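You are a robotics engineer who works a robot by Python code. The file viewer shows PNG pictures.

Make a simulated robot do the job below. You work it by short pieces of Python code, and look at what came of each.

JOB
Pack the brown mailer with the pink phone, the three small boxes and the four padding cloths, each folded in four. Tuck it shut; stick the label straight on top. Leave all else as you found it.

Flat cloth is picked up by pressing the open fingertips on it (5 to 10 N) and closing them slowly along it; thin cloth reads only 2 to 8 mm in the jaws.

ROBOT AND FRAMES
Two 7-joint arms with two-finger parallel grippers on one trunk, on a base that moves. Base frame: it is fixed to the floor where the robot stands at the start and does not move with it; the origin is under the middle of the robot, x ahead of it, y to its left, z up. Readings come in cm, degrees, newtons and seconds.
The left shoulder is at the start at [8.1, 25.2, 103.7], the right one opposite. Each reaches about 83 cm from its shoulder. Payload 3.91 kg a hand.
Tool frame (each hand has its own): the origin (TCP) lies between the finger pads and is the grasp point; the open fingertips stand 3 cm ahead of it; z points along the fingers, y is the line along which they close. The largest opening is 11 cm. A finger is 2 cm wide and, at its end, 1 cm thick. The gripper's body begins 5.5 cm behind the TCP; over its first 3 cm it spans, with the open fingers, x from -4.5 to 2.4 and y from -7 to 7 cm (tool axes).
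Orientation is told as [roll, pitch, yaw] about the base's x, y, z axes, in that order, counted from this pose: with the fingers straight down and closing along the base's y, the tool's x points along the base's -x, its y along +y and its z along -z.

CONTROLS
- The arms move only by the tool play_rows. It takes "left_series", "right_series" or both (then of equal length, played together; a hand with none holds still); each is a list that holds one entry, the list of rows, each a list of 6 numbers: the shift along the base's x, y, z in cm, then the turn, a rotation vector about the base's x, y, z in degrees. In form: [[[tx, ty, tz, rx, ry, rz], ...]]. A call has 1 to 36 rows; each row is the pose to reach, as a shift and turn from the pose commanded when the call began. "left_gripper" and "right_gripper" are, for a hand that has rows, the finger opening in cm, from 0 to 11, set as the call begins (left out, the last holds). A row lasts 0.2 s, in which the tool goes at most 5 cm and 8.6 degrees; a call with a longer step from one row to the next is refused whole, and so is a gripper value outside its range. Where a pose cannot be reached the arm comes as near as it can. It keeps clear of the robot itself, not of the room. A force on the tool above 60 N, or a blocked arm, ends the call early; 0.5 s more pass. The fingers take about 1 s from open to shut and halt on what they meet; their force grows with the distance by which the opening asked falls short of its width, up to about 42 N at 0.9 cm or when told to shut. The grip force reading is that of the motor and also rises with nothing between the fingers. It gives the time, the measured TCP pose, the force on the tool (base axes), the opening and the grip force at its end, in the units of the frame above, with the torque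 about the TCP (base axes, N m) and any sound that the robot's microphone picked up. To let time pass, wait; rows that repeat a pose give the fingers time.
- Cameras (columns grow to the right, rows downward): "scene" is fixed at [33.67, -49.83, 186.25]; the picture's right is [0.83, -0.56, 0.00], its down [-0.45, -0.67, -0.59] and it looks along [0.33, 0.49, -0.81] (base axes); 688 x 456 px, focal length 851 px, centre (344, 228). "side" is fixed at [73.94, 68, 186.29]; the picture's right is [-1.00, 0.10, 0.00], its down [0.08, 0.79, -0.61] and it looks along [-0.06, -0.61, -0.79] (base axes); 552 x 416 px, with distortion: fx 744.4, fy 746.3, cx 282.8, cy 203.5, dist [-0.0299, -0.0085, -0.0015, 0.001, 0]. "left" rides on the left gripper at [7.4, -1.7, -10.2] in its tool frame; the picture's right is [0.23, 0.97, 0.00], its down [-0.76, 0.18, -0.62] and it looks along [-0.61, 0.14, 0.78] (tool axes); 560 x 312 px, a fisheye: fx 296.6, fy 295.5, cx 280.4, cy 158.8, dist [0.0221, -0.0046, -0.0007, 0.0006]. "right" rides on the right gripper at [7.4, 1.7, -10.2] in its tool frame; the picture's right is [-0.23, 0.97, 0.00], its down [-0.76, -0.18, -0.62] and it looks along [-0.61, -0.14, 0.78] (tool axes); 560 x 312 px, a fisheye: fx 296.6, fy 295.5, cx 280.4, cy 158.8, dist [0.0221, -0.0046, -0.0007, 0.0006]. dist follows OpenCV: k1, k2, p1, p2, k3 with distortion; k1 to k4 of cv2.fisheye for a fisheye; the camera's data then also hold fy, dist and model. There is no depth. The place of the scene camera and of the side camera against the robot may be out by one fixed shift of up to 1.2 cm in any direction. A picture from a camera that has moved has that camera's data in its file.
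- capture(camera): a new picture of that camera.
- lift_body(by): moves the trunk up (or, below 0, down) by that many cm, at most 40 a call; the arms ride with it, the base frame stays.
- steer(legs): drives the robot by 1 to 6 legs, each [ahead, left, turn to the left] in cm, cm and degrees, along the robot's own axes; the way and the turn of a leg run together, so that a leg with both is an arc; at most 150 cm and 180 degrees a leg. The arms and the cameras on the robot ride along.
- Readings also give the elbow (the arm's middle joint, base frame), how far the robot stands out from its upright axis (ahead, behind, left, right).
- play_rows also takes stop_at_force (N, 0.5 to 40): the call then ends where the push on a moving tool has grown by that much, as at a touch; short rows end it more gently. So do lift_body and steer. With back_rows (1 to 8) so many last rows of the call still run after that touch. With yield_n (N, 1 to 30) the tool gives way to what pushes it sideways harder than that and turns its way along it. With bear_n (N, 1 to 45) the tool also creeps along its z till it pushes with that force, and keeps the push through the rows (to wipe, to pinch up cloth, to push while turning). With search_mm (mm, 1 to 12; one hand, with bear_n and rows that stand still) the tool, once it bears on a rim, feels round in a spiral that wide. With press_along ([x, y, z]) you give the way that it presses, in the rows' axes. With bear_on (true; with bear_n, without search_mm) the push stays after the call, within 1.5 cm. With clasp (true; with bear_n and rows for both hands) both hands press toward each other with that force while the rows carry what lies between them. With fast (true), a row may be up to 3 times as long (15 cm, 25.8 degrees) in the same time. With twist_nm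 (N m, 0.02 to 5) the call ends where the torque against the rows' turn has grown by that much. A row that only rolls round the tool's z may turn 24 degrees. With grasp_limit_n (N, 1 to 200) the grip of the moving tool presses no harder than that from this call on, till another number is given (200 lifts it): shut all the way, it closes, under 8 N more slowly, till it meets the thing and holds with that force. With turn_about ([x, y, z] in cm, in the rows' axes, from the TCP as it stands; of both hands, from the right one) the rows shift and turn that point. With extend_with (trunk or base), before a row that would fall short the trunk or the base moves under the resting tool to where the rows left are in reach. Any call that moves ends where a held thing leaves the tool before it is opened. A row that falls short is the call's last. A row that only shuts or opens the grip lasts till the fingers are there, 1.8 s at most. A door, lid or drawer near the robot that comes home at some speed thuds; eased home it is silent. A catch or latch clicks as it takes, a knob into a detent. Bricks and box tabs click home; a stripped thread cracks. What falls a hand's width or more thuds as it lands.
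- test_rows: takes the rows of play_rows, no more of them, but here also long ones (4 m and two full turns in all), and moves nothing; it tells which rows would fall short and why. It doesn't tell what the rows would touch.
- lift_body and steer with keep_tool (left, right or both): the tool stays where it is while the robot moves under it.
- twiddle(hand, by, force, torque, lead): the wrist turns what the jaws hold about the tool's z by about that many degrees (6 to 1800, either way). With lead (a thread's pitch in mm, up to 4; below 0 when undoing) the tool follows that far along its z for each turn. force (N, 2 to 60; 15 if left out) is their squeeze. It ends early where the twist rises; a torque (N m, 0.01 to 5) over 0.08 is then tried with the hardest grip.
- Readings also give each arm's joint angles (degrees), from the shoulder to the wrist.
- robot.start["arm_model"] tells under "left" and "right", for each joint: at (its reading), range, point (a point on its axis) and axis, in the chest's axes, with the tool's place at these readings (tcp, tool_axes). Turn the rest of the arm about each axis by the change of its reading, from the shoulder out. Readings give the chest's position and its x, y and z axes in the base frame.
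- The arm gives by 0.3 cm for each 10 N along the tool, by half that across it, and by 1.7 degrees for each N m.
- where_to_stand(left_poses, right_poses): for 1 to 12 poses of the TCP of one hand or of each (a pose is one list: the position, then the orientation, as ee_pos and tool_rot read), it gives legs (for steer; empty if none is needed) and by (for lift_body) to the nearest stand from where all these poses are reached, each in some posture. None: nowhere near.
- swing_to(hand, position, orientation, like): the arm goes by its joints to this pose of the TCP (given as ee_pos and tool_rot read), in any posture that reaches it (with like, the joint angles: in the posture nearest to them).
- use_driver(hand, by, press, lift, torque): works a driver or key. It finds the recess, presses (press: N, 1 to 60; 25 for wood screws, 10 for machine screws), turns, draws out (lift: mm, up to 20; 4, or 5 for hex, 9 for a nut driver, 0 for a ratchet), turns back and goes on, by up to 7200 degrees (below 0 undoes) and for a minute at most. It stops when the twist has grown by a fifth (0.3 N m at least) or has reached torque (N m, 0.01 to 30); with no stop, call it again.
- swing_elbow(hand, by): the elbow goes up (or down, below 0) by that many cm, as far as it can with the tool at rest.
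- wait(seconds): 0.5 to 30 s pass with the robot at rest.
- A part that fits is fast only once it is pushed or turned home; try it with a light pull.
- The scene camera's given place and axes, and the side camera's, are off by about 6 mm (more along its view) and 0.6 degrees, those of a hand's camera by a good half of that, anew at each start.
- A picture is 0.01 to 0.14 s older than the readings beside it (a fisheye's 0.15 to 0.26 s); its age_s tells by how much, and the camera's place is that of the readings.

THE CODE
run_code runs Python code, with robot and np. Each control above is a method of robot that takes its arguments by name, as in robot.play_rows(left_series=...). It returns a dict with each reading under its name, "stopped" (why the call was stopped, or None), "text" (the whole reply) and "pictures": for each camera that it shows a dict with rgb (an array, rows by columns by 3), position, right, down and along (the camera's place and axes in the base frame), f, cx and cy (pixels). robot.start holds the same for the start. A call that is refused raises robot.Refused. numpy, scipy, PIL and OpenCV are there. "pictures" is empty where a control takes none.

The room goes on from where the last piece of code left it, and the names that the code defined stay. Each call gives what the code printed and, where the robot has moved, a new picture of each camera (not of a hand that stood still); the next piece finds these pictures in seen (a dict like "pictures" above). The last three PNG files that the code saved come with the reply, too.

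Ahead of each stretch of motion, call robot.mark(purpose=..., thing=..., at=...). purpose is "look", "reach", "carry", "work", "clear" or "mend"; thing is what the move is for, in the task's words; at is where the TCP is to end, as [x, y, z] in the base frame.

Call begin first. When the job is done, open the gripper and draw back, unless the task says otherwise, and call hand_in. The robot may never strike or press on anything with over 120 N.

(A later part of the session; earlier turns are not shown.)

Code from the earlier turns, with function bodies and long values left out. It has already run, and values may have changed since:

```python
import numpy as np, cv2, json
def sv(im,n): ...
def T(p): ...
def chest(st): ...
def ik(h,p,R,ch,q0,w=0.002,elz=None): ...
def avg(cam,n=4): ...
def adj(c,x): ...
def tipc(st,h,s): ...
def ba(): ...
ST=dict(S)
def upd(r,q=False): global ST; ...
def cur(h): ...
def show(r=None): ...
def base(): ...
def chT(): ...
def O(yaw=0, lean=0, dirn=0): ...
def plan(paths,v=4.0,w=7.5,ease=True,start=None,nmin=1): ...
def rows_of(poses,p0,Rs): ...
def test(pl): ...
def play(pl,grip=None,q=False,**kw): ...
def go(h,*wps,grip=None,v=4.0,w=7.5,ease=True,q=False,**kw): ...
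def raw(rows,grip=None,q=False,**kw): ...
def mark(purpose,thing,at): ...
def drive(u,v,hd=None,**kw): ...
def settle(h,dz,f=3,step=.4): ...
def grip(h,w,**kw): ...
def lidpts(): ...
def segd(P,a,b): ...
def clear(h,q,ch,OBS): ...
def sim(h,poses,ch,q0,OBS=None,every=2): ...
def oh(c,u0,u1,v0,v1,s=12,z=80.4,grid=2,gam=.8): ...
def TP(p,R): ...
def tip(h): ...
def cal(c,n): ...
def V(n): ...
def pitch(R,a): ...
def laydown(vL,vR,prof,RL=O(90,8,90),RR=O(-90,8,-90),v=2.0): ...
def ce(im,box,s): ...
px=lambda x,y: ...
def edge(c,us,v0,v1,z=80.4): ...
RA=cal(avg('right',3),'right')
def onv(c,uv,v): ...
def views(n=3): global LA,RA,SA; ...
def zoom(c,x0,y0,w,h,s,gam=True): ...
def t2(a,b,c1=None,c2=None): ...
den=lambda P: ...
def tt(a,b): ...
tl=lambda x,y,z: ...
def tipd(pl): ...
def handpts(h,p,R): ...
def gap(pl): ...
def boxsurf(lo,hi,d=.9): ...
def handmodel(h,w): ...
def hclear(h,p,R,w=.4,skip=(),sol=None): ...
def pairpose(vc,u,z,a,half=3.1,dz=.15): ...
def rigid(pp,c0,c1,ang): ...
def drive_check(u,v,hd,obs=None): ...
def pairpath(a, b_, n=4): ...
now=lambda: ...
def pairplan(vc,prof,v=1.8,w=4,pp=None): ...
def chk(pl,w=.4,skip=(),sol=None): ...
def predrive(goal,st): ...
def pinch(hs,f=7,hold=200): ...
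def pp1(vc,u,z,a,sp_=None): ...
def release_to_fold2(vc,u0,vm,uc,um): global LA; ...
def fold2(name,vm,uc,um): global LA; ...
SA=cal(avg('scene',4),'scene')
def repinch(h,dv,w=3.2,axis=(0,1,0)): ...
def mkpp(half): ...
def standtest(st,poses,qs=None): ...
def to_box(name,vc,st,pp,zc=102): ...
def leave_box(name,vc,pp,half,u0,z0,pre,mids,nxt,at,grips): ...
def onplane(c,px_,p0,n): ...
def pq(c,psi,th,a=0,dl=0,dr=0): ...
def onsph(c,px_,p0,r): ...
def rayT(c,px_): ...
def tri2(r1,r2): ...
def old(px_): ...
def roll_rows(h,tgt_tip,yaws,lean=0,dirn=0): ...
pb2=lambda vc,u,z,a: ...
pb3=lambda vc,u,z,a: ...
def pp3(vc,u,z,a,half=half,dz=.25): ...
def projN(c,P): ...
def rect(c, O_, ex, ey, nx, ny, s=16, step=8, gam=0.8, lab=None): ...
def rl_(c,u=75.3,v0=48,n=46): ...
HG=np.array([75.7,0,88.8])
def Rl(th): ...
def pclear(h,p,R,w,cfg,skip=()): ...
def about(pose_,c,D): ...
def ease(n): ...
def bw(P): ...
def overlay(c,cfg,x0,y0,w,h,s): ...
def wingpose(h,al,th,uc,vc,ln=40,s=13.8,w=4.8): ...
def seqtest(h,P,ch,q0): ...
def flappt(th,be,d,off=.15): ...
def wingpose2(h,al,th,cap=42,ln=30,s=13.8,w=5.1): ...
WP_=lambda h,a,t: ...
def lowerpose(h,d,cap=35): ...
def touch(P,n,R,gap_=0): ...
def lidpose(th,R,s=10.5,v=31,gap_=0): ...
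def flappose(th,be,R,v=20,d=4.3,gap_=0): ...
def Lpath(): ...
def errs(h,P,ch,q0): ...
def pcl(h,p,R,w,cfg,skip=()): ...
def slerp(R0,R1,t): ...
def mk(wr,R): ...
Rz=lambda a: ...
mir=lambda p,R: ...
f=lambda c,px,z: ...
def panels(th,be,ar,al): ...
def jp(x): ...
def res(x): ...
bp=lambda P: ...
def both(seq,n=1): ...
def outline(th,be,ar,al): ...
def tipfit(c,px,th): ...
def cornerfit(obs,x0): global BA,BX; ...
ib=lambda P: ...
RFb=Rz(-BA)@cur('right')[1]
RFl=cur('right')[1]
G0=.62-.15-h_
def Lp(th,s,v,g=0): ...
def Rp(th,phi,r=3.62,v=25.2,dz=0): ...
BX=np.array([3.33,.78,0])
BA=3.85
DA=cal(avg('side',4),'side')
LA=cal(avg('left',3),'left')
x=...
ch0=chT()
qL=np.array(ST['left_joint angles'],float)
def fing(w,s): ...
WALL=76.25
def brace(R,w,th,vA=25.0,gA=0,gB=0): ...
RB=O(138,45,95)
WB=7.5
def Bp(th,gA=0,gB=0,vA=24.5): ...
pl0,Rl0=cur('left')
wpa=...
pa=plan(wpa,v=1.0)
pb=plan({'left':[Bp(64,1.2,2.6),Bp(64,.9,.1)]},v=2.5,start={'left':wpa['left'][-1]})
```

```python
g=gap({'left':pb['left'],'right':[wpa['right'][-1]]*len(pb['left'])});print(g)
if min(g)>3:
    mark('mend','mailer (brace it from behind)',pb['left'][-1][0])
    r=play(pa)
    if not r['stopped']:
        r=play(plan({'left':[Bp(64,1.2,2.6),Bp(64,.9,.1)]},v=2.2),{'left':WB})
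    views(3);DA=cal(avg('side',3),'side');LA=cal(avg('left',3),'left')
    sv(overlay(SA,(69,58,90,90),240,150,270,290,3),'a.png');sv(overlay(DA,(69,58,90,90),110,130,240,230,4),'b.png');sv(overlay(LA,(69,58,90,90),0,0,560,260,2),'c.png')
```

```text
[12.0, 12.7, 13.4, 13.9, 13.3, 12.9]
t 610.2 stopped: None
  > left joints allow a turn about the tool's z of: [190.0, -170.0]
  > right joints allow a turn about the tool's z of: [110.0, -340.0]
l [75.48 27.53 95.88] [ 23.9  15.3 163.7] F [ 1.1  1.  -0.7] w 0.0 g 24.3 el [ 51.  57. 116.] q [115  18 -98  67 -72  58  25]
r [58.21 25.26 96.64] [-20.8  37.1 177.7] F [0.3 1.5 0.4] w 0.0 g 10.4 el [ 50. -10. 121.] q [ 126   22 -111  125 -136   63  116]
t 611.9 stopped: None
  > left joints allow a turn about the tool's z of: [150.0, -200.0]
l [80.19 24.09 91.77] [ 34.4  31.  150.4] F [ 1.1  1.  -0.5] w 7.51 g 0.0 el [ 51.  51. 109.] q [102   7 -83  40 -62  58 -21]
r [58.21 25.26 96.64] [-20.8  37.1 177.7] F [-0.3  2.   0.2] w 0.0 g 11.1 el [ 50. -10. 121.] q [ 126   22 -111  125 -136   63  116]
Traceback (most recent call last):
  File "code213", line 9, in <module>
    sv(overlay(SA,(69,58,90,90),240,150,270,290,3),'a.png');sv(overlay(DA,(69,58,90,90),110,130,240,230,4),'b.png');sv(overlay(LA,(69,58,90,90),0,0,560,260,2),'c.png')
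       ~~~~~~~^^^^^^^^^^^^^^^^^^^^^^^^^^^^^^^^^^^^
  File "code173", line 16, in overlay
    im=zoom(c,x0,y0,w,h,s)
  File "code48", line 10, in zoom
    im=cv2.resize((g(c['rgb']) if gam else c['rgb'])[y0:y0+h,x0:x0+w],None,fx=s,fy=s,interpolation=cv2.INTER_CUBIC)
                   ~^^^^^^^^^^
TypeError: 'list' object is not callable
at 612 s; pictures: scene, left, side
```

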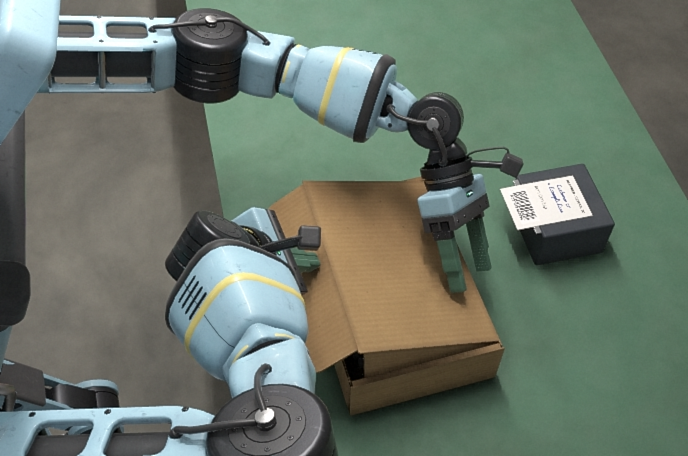

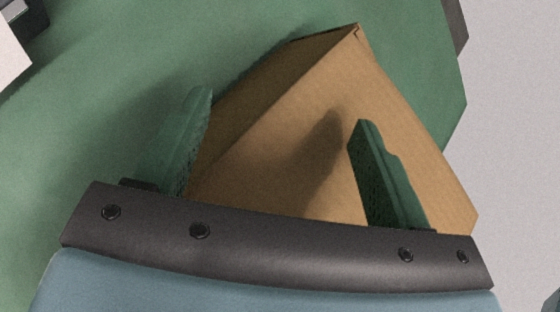

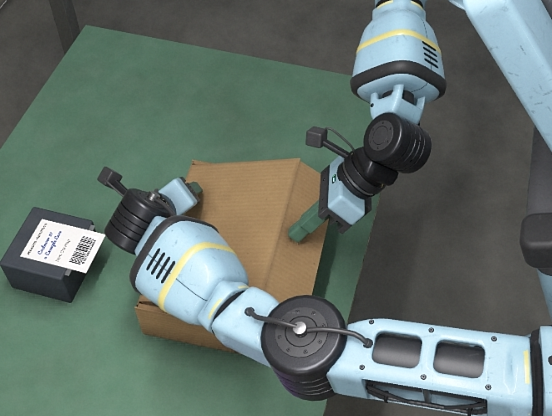

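```python
g=lambda im:(255*(np.asarray(im,float)/255)**.65).astype(np.uint8)
pl0,Rl0=cur('left');pr0,Rr0=cur('right')
BX0=BX.copy();PULL=3.6;dirb=Rz(BA)@[-1,0,0]
BX=BX0+PULL*dirb
hov=Rp(63,100,r=6.0,v=25.9);print(hov[0],pr0)
wp={'left':[(pl0+dirb*.2,Rl0),(pl0+dirb*1.5,Rl0),(pl0+dirb*(PULL+.8),Rl0)],'right':[(pr0+[-2,0,2.6],Rr0),(hov[0]+[2.2,0,1.0],Rr0),hov]}
pl=plan(wp,v=1.3)
for a,b in zip(pl['left'],pl['right']):
    d=max(0,(a[0]-pl0)@dirb-.8);BX=BX0+d*dirb
    print(round(d,1),b[0].round(1),[pclear('right',ib(b[0]),RFb,0,(th,46,88,88))[0] for th in(71,63)])
BX=BX0+PULL*dirb
t=test(pl)
if 'every row' in t:
    mark('mend','mailer (draw it back against the brace)',wp['left'][-1][0])
    r=play(pl)
    views(3);DA=cal(avg('side',3),'side');LA=cal(avg('left',3),'left')
    sv(overlay(SA,(66,46,90,90),220,150,290,290,3),'a.png');sv(overlay(DA,(66,46,90,90),130,120,240,230,4),'b.png');sv(overlay(LA,(66,46,90,90),0,0,560,260,2),'c.png')
```

```text
[50.64 25.03 98.73] [58.21 25.26 96.64]
0 [58.  25.3 97.1] [-0.1, -0.2]
0 [57.6 25.3 97.9] [0.8, -0.2]
0 [56.9 25.3 98.8] [1.9, -0.1]
0 [55.9 25.3 99.3] [2.9, 0.2]
0 [54.7 25.2 99.6] [3.6, 0.8]
0.3 [53.6 25.1 99.7] [4.1, 1.2]
1.0 [52.4 25.  99.7] [4.3, 1.5]
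2.2 [51.5 25.  99.3] [3.9, 1.1]
3.1 [50.9 25.  99. ] [3.4, 0.6]
3.6 [50.6 25.  98.7] [3.0, 0.2]
10 rows: every row is in reach
t 614.3 stopped: None
  > left joints allow a turn about the tool's z of: [160.0, -220.0]
  > right joints allow a turn about the tool's z of: [100.0, -140.0]
l [75.79 23.91 91.84] [ 34.4  31.2 150.5] F [3.6 0.9 2.4] w 7.51 g 0.2 el [ 51.  57. 109.] q [102  17 -87  62 -67  50  -8]
r [50.59 25.05 98.68] [-20.9  37.1 177.7] F [ 0.5  1.7 -0.2] w 0.0 g 10.8 el [ 50.  -8. 123.] q [ 129   19 -109  138 -135   74  127]
at 614 s; pictures: scene, right, left, side, a.png, b.png, c.png
```

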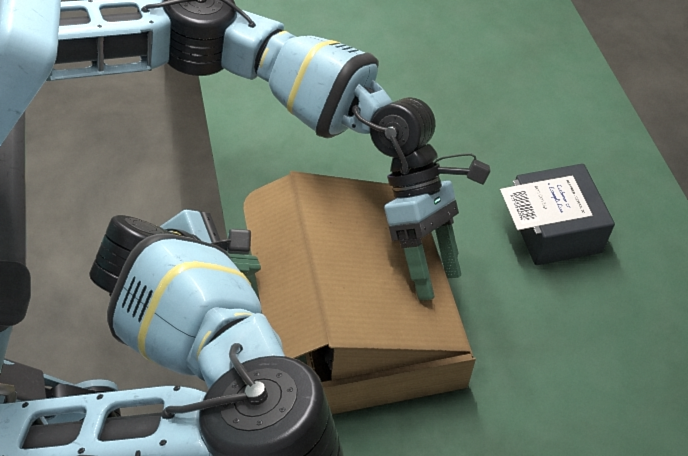

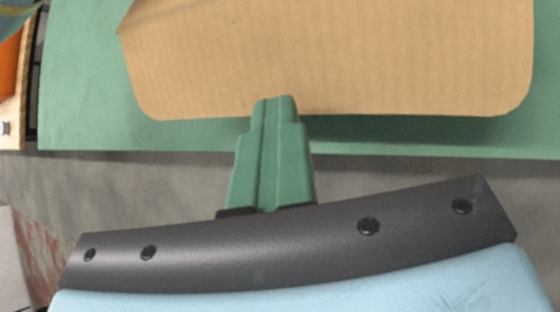

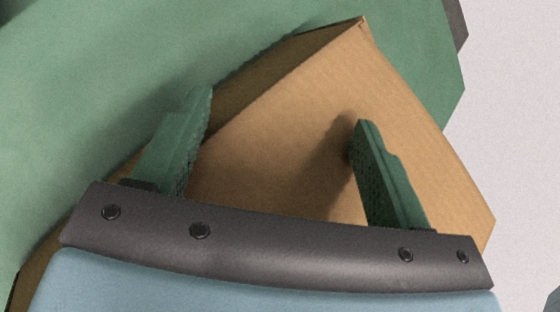

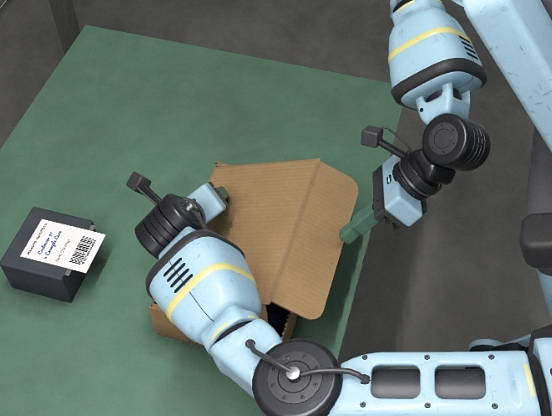

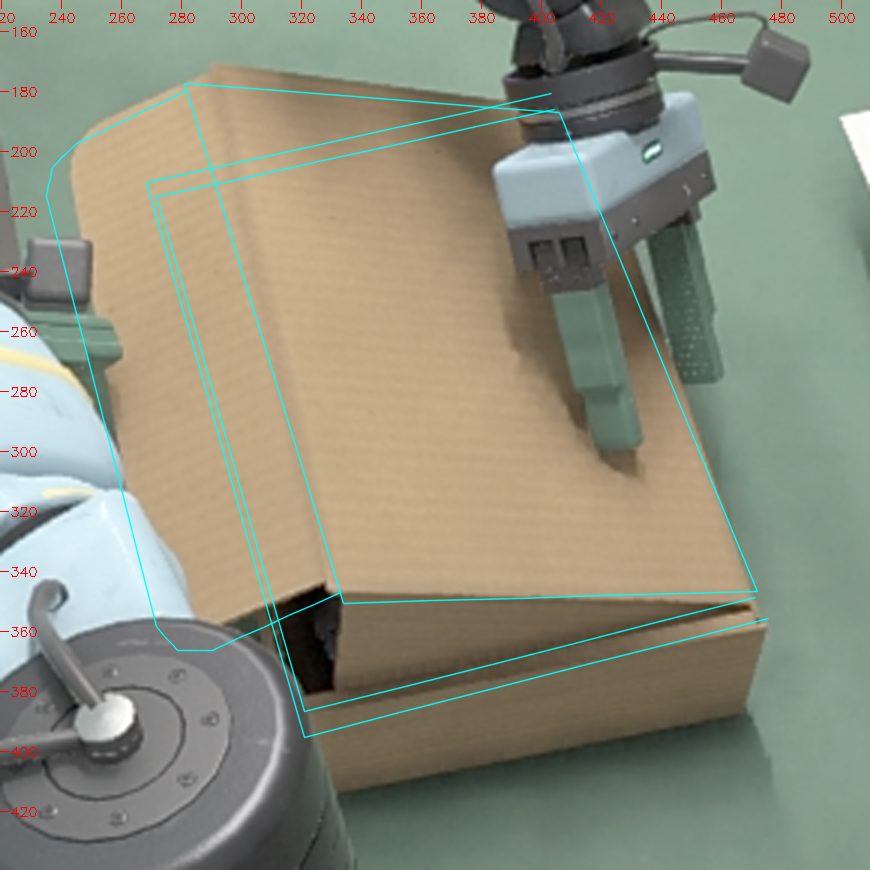

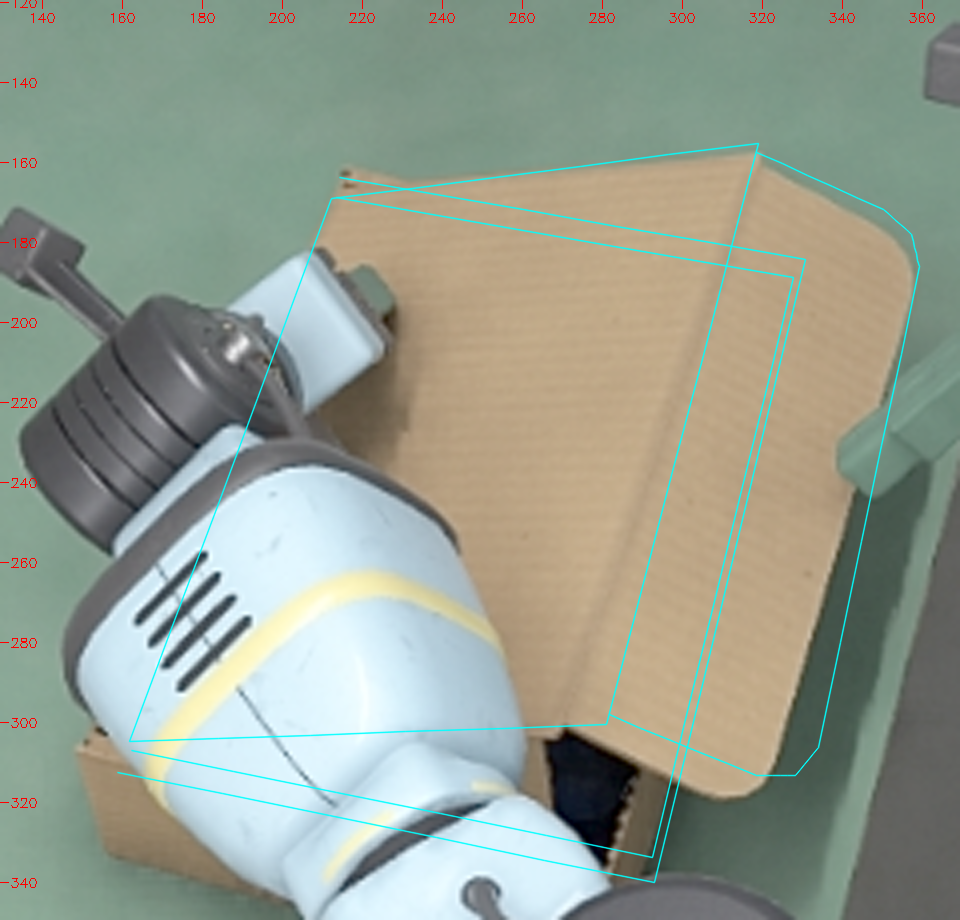

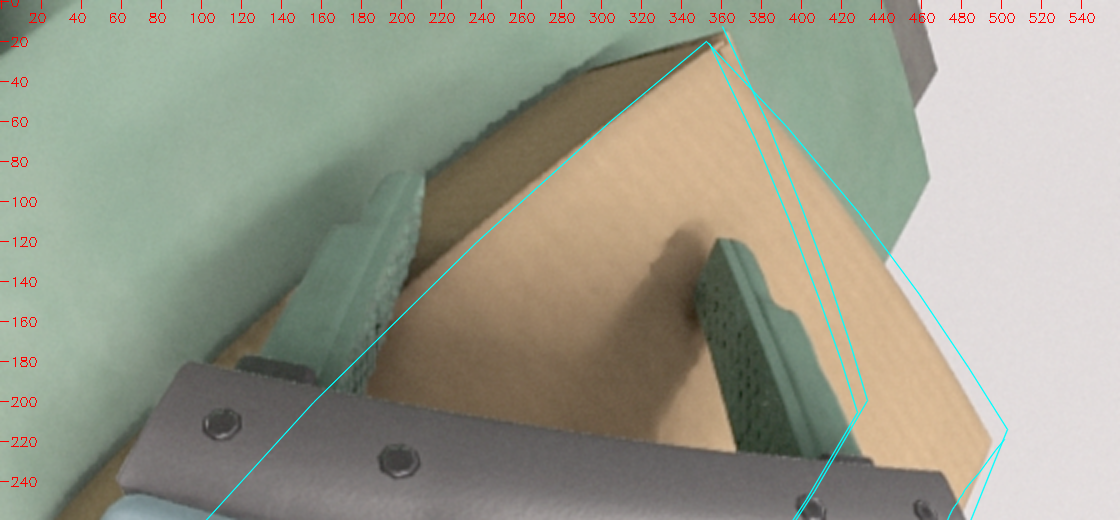

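```python
sv(zoom(SA,290,330,200,95,5),'a.png')
x=cornerfit([(SA,'rr',(475,358.5)),(SA,'rrb',(468,387.5)),(SA,'cr',(328.5,346.5)),(SA,'cl',(290.5,171.5)),(DA,'rr',(214.5,161.5)),(DA,'rl',(148,306)),(DA,'rlb',(155,333.5)),(DA,'cr',(319,157.5)),(LA,'rr',(362,15.5))],[1.5,1,0,66])
print(tipfit(SA,(245,215),x[3]),tipfit(DA,(325,302),x[3]),tipfit(DA,(357,196),x[3]),tipfit(RA,(200,119),x[3]),tipfit(RA,(450,116),x[3]))
p,R=cur('left');Rb=Rz(-BA)@R;pb_=ib(p);sA=1 if Rb[0,1]>0 else -1
A=pb_+fing(WB,sA)@Rb.T;B=pb_+fing(WB,-sA)@Rb.T
low=A[A[:,2]<88.9];print('A',low[low[:,0].argmin()].round(2),A[:,2].min().round(2));Bl=(B-HG)@Rl(x[3]);print('B',Bl[Bl[:,0].argmin()].round(2))
print('right',ib(tip('right')).round(2))
sv(overlay(SA,(x[3],46,90,90),220,150,290,290,3),'b.png');sv(overlay(RA,(x[3],46,90,90),0,0,560,260,2),'c.png')
```

```text
[ 1.81  1.12 -0.95 66.31] [[0.4, 0.1], [-0.5, -0.1], [0.6, -1.9], [-0.4, -0.5], [1.4, 0.7], [0.6, 1.3], [1.1, 0.5], [1.1, 2.1], [2.2, -3.1]]
(np.float64(2.6), np.float64(50.0)) (np.float64(1.8), np.float64(50.0)) (np.float64(1.7), np.float64(50.0)) (np.float64(3.7), np.float64(50.0)) (np.float64(5.7), np.float64(50.0))
A [75.63 24.93 88.67] 87.02
B [ 0.11 19.04  5.46]
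right [50.52 24.68 96.44]
at 614 s; pictures: a.png, b.png, c.png
```

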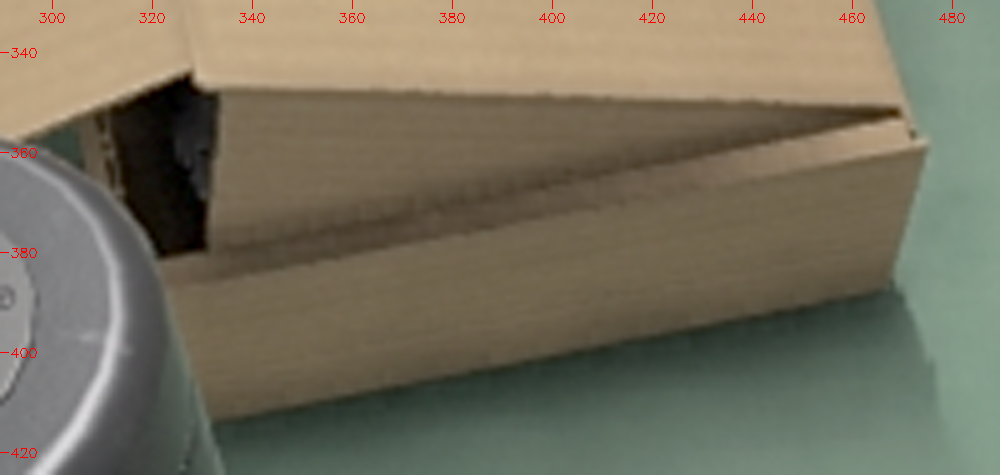

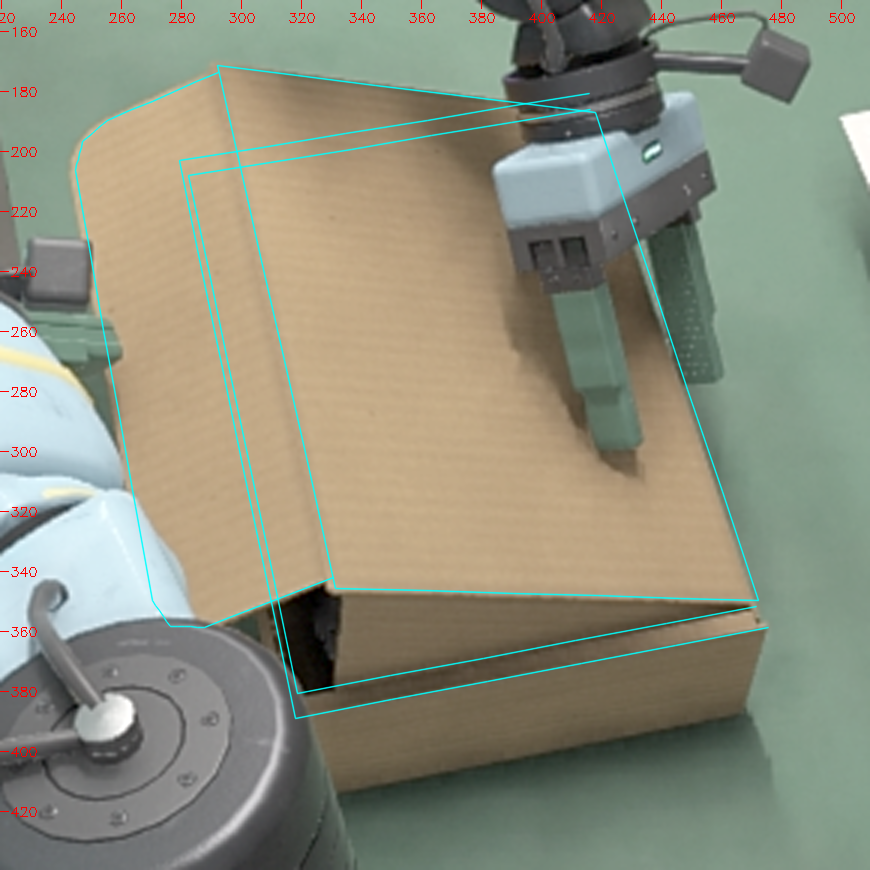

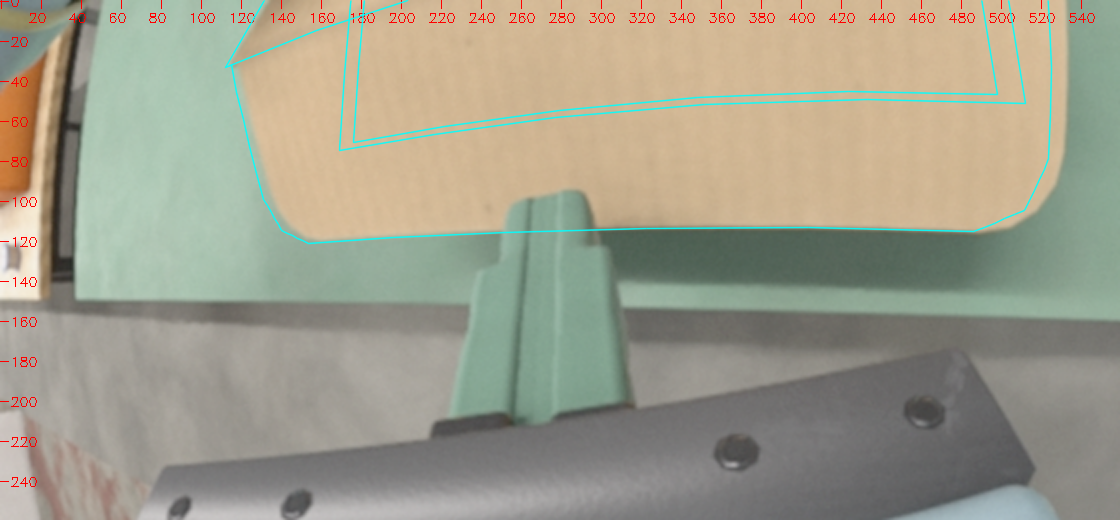

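```python
RFb=Rz(-BA)@RFl;cU=max((RFb@[a,b,0] for a in(-.9,.9) for b in(-.9,.9)),key=lambda c:c[0])
pl0,Rl0=cur('left');V=25.6
rp=[Rp(65.5,112,5.9,V),Rp(65,130,5.8,V),Rp(64.5,148,5.6,V),Rp(64,163,5.4,V),Rp(64,175,5.3,V)]
rp[-1]=(rp[-1][0]+[.2,0,0],RFl)
wp={'left':[(pl0+[0,0,z],Rl0) for z in(.2,.3,.3,.3,.3)],'right':rp}
pl=plan(wp,v=.9);print([p.round(1) for p,_ in pl['right']]);t=test(pl)
if 'every row' in t:
    mark('work','mailer tuck flap',rp[-1][0])
    r=play(pl)
    views(3);DA=cal(avg('side',3),'side')
    sv(overlay(SA,(65,109,90,90),240,150,270,290,3),'a.png');sv(overlay(DA,(65,109,90,90),140,130,220,230,4),'b.png');sv(overlay(RA,(65,109,90,90),0,0,560,260,2),'c.png')
```

```text
[array([50.7, 25.3, 98.4]), array([50.9, 25.6, 97.9]), array([51.3, 25.9, 97.2]), array([51.7, 25.9, 96.5]), array([52.2, 25.9, 95.8]), array([52.9, 25.9, 95.3]), array([53.6, 25.9, 94.9]), array([54.4, 25.9, 94.6]), array([55.2, 25.9, 94.5]), array([56. , 25.9, 94.4]), array([56.7, 25.9, 94.4]), array([57.1, 25.9, 94.4])]
12 rows: every row is in reach
t 617.0 stopped: None
  > left joints allow a turn about the tool's z of: [160.0, -220.0]
  > right joints allow a turn about the tool's z of: [110.0, -340.0]
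l [75.84 23.93 92.14] [ 34.4  31.2 150.5] F [3.8 1.  0.6] w 7.54 g 0.9 el [ 51.  57. 109.] q [102  16 -87  62 -67  51  -8]
r [56.88 25.87 94.3 ] [-20.9  36.3 178.2] F [-4.3  1.9  0.1] w 0.0 g 10.9 el [ 51.  -9. 120.] q [ 124   20 -114  126 -140   63  120]
at 617 s; pictures: scene, right, left, side, a.png, b.png, c.png
```

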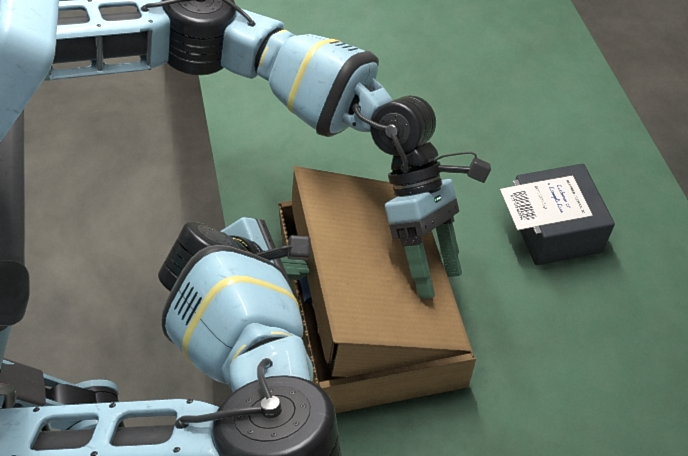

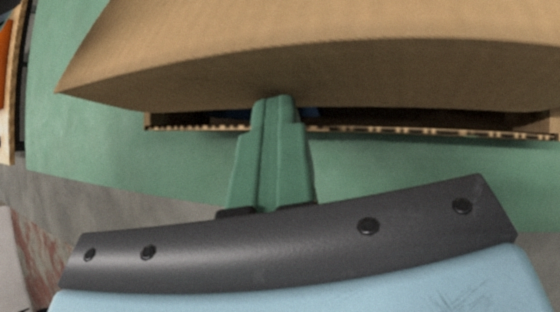

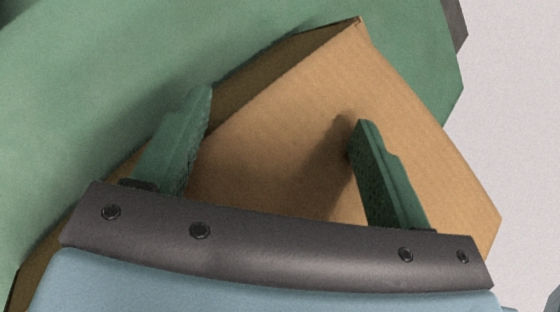

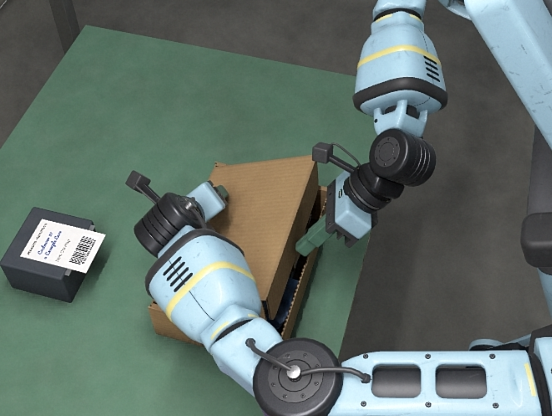

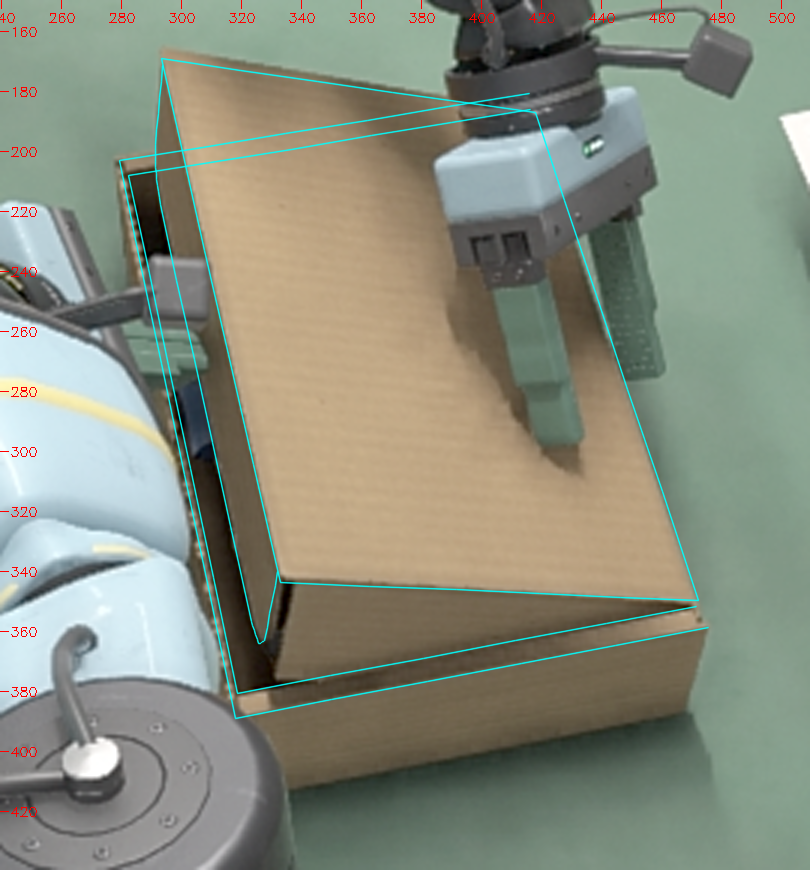

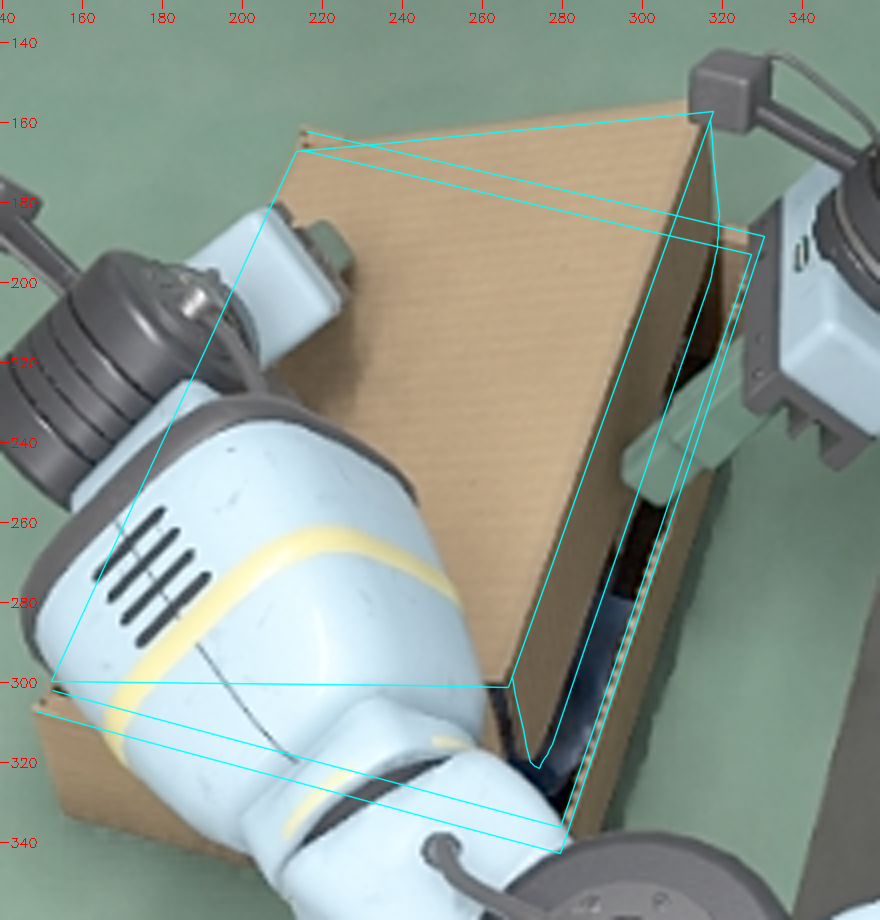

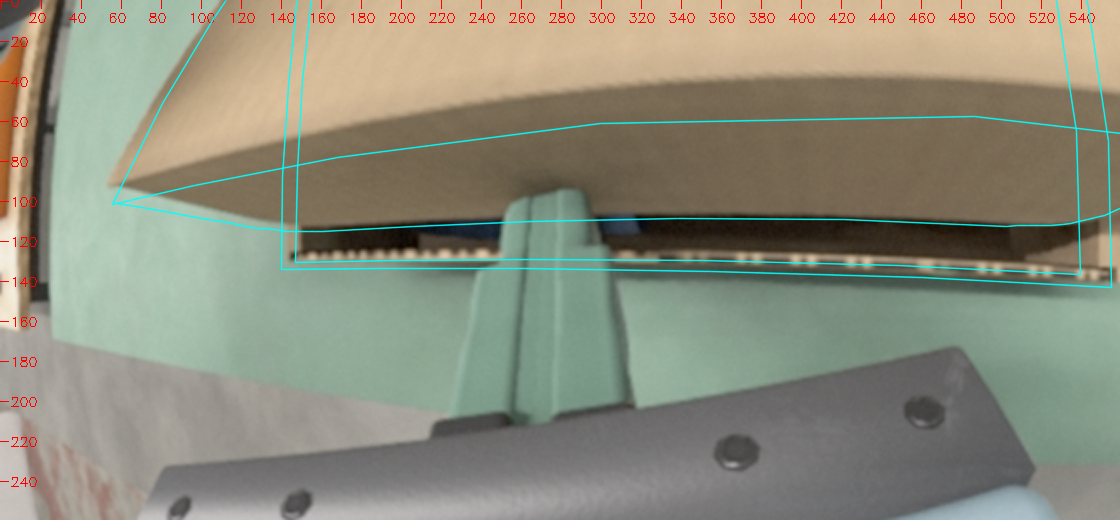

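```python
views(6);DA=cal(avg('side',6),'side')
def zg(c,x0,y0,w,h,s,gm=.5):
    c2=dict(c);c2['rgb']=(255*(np.asarray(c['rgb'],float)/255)**gm).astype(np.uint8);return zoom(c2,x0,y0,w,h,s)
sv(zg(DA,255,230,75,125,8),'a.png');sv(zg(SA,270,190,75,150,7),'b.png');sv(zg(RA,130,85,260,60,5),'c.png')
```

```text
at 617 s; pictures: a.png, b.png, c.png
```

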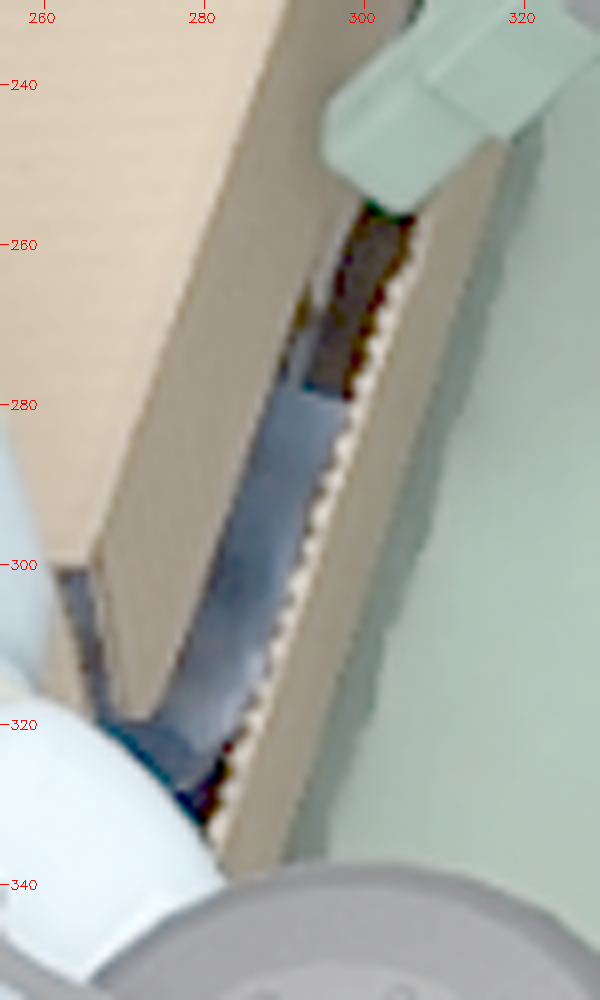

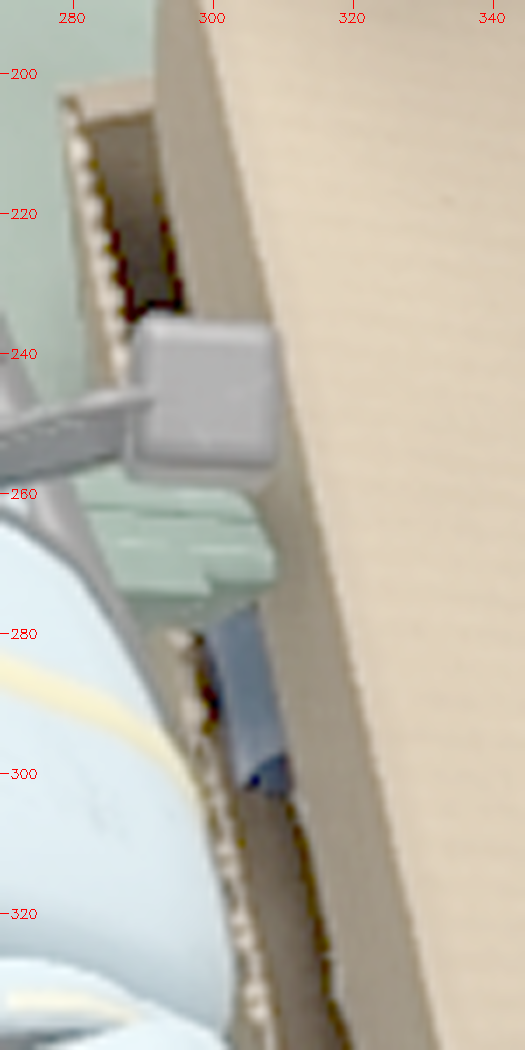

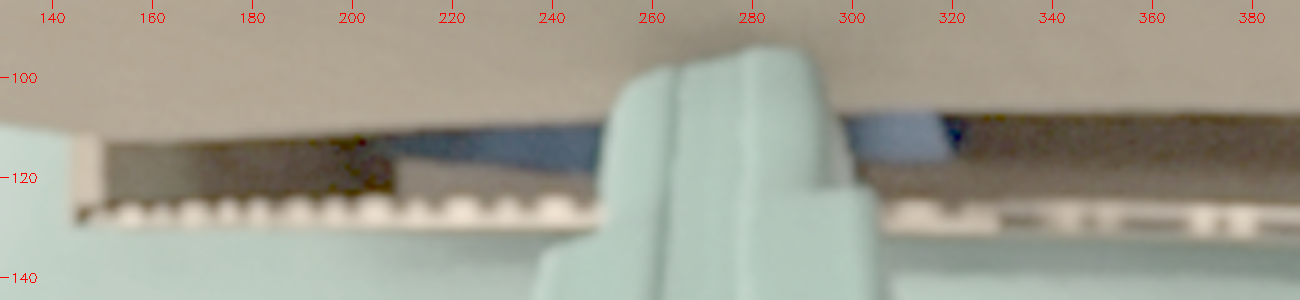

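```python
print('cam',ib(T(RA['position'])).round(1))
for a,b in(((319.5,116.5),(304.5,302)),):
    P,e=t2(a,b,RA,SA);print('corner',ib(P).round(2),e)
for z in(88.7,87,85.5,84):
    print(z,'RA cloth',[ib(f(RA,p,z)).round(1)[:2].tolist() for p in((319.5,116.5),(300,116.5),(248,119),(205,115))],'DA',[ib(f(DA,p,z)).round(1)[:2].tolist() for p in((297.5,279.5),(287,313),(281,325))],'SA',[ib(f(SA,p,z)).round(1)[:2].tolist() for p in((304.5,302),(299,282))])
print('wall RA',[ib(f(RA,p,88.7)).round(2)[:2].tolist() for p in((165,125),(240,124.5),(310,125),(380,125.5),(240,130),(380,131))])
print('wall SA',[ib(f(SA,p,88.7)).round(2)[:2].tolist() for p in((285,222),(304,315))],'DA',[ib(f(DA,p,88.7)).round(2)[:2].tolist() for p in((304,263),(283.5,326))])
print('tip RA',[ib(f(RA,p,89.8)).round(2)[:2].tolist() for p in((170,112.5),(240,109.5),(330,107),(450,109))])
```

```text
cam [ 55.7  19.3 105.7]
corner [56.88 25.54 84.2 ] 0.18
88.7 RA cloth [[56.8, 24.2], [56.8, 25.5], [56.7, 29.1], [57.0, 32.7]] DA [[56.1, 29.0], [56.0, 35.1], [56.3, 37.3]] SA [[56.3, 22.9], [56.2, 26.1]]
87 RA cloth [[56.9, 24.7], [56.9, 26.1], [56.7, 30.1], [57.2, 34.1]] DA [[56.4, 28.0], [56.3, 34.1], [56.6, 36.4]] SA [[56.5, 23.9], [56.3, 27.2]]
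85.5 RA cloth [[56.9, 25.2], [57.0, 26.6], [56.8, 31.0], [57.3, 35.2]] DA [[56.6, 27.1], [56.5, 33.3], [56.8, 35.6]] SA [[56.6, 24.8], [56.4, 28.1]]
84 RA cloth [[57.0, 25.6], [57.1, 27.2], [56.9, 31.8], [57.4, 36.4]] DA [[56.9, 26.1], [56.8, 32.5], [57.0, 34.8]] SA [[56.7, 25.7], [56.5, 29.1]]
wall RA [[56.4, 36.86], [56.3, 29.72], [56.24, 24.84], [56.25, 20.67], [55.93, 29.72], [55.95, 20.66]]
wall SA [[55.98, 36.51], [55.9, 20.9]] DA [[55.99, 25.8], [55.92, 37.32]]
tip RA [[57.27, 35.18], [57.2, 29.05], [57.21, 23.32], [57.17, 16.87]]
at 617 s; pictures: none, as the robot has not moved
```

```python
pl0,Rl0=cur('left')
rp=[Rp(66,176,5.3,V),Rp(68,177,5.25,V),Rp(70.5,177,5.15,V)];rp=[(p+[.2,0,0],R) for p,R in rp]
print([(ib(p+3*R[:,2])+min((RFb@[a,b,0] for a in(-.95,.95) for b in(-.95,.95)),key=lambda c:c[2])).round(2) for p,R in rp],[pclear('right',ib(p),RFb,0,(70,107,88,88),skip=('flap',)) for p,R in rp])
wp={'left':[(pl0+[0,-z*.5,-z],Rl0) for z in(.35,.65,1.05)],'right':rp}
mark('work','mailer lid and tuck flap',rp[-1][0])
r=play(plan(wp,v=.6))
views(4);DA=cal(avg('side',3),'side')
sv(overlay(SA,(70.5,106.5,90,90),240,150,270,290,3),'a.png');sv(overlay(DA,(70.5,106.5,90,90),140,130,220,230,4),'b.png');sv(zg(RA,60,40,500,130,3,.7),'c.png')
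```

```text
[array([56.17, 24.73, 90.63]), array([55.99, 24.73, 90.03]), array([55.68, 24.73, 89.3 ])] [(1.6, 'lid'), (1.3, 'front'), (0.6, 'front')]
t 618.3 stopped: None
  > left joints allow a turn about the tool's z of: [160.0, -220.0]
  > right joints allow a turn about the tool's z of: [100.0, -130.0]
l [75.94 23.39 91.54] [ 34.9  31.4 151. ] F [5.3 1.2 7.2] w 7.54 g 0.7 el [ 51.  56. 109.] q [101  15 -87  60 -67  50  -9]
r [56.4  25.9  92.42] [-20.7  36.9 177.6] F [-3.3  1.9 -0.1] w 0.0 g 10.4 el [ 51.  -8. 119.] q [ 121   19 -115  126 -144   65  121]
at 618 s; pictures: scene, right, left, side, a.png, b.png, c.png
```

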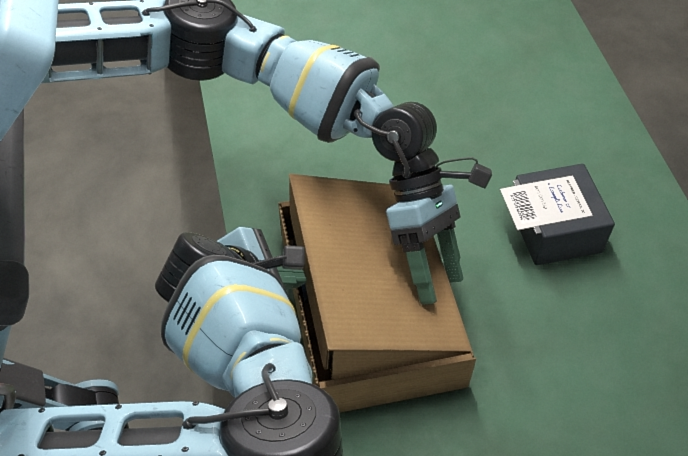

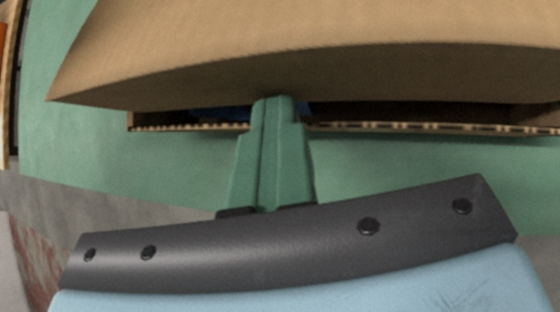

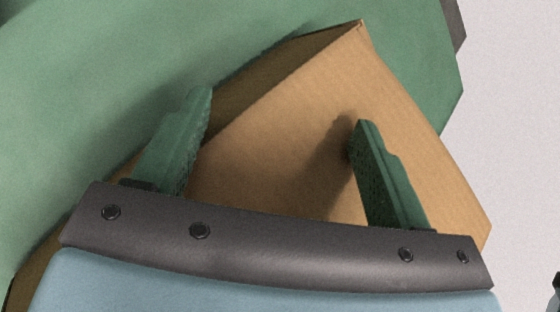

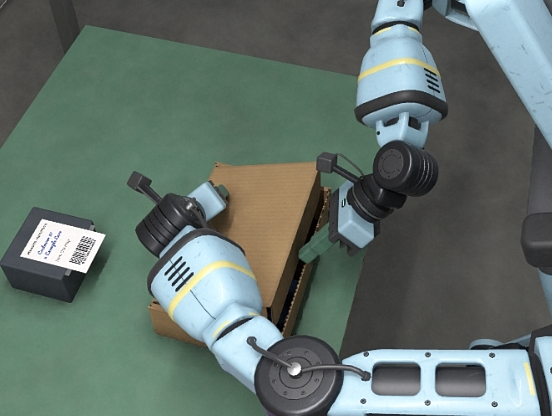

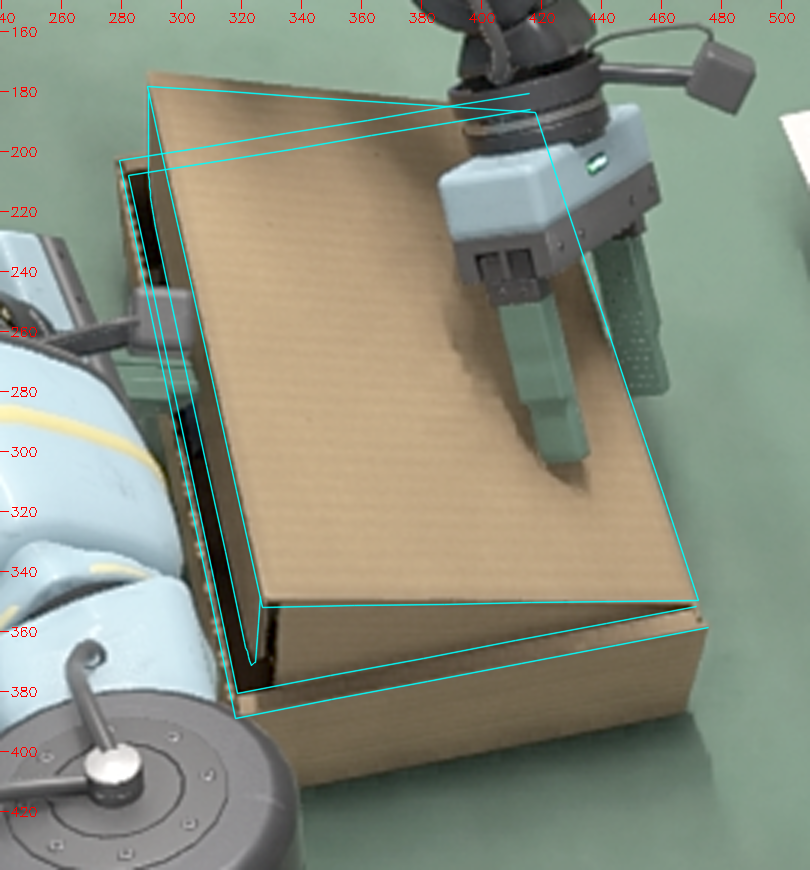

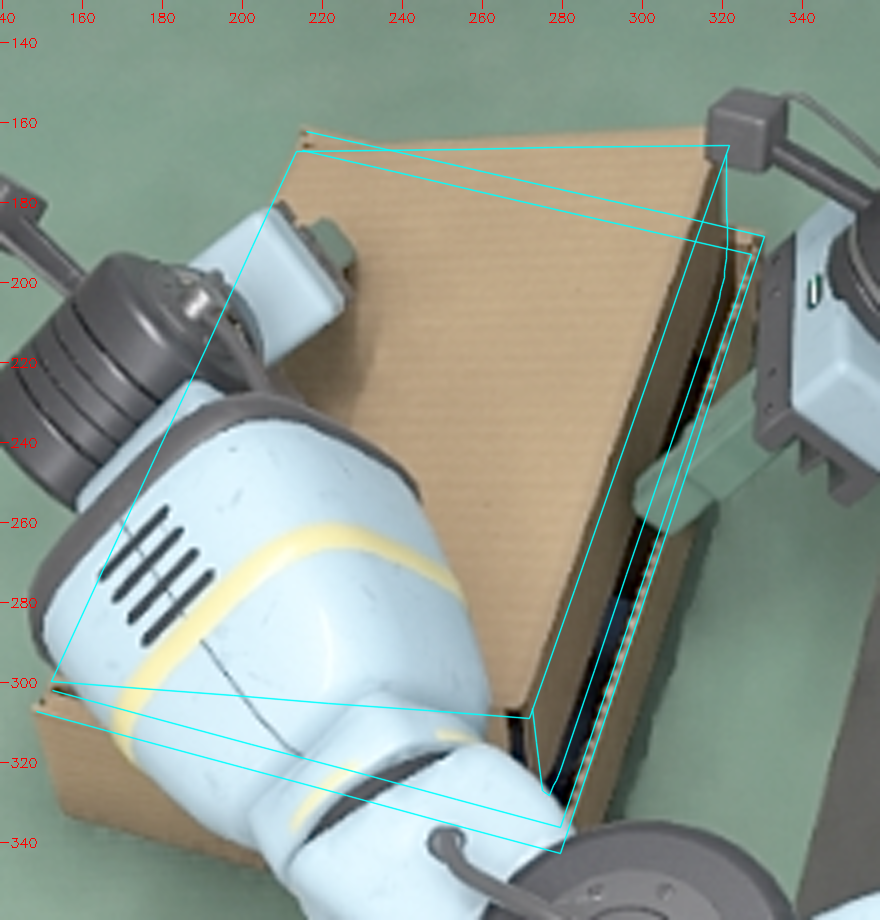

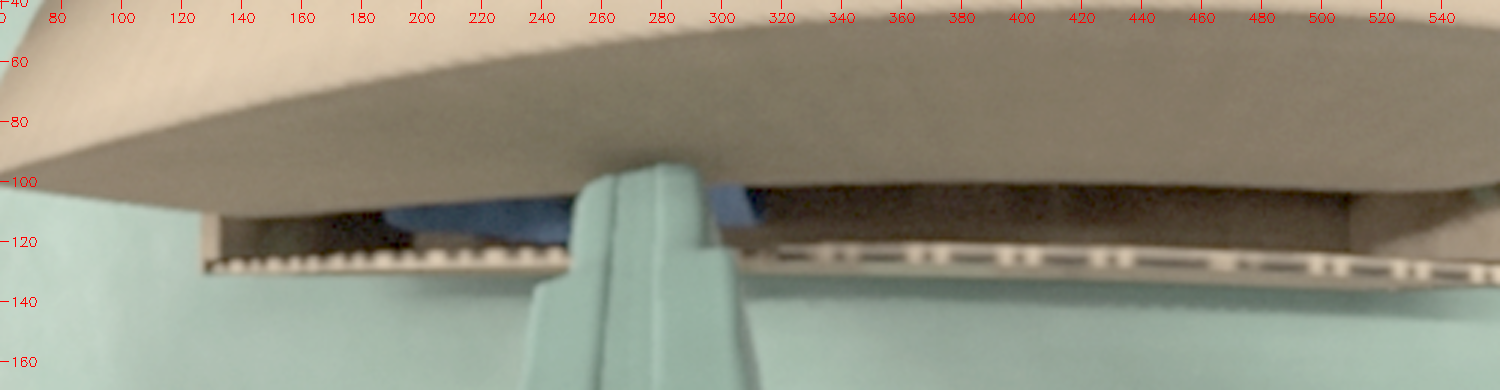

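```python
print('crease L',ib(t2((289,174),(270.5,306),SA,DA)[0]),t2((289,174),(270.5,306),SA,DA)[1],ib(t2((47,99),(289,174),RA,SA)[0]))
for z in(95.5,96,96.5): print(z,ib(f(SA,(327.5,350),z)).round(2),ib(f(SA,(289,174),z)).round(2))
print('tip',ib(t2((330,100.5),(312,323),RA,SA)[0]))
sv(zg(SA,300,330,50,70,10,.7),'a.png');sv(zg(DA,250,285,55,60,12,.7),'b.png')
```

```text
crease L [57.36 38.85 96.3 ] 0.01 [57.56 39.15 95.9 ]
95.5 [57.32 11.61 95.5 ] [57.41 39.53 95.5 ]
96 [57.28 11.35 96.  ] [57.37 39.11 96.  ]
96.5 [57.23 11.09 96.5 ] [57.32 38.7  96.5 ]
tip [57.98 25.75 77.9 ]
at 618 s; pictures: a.png, b.png
```

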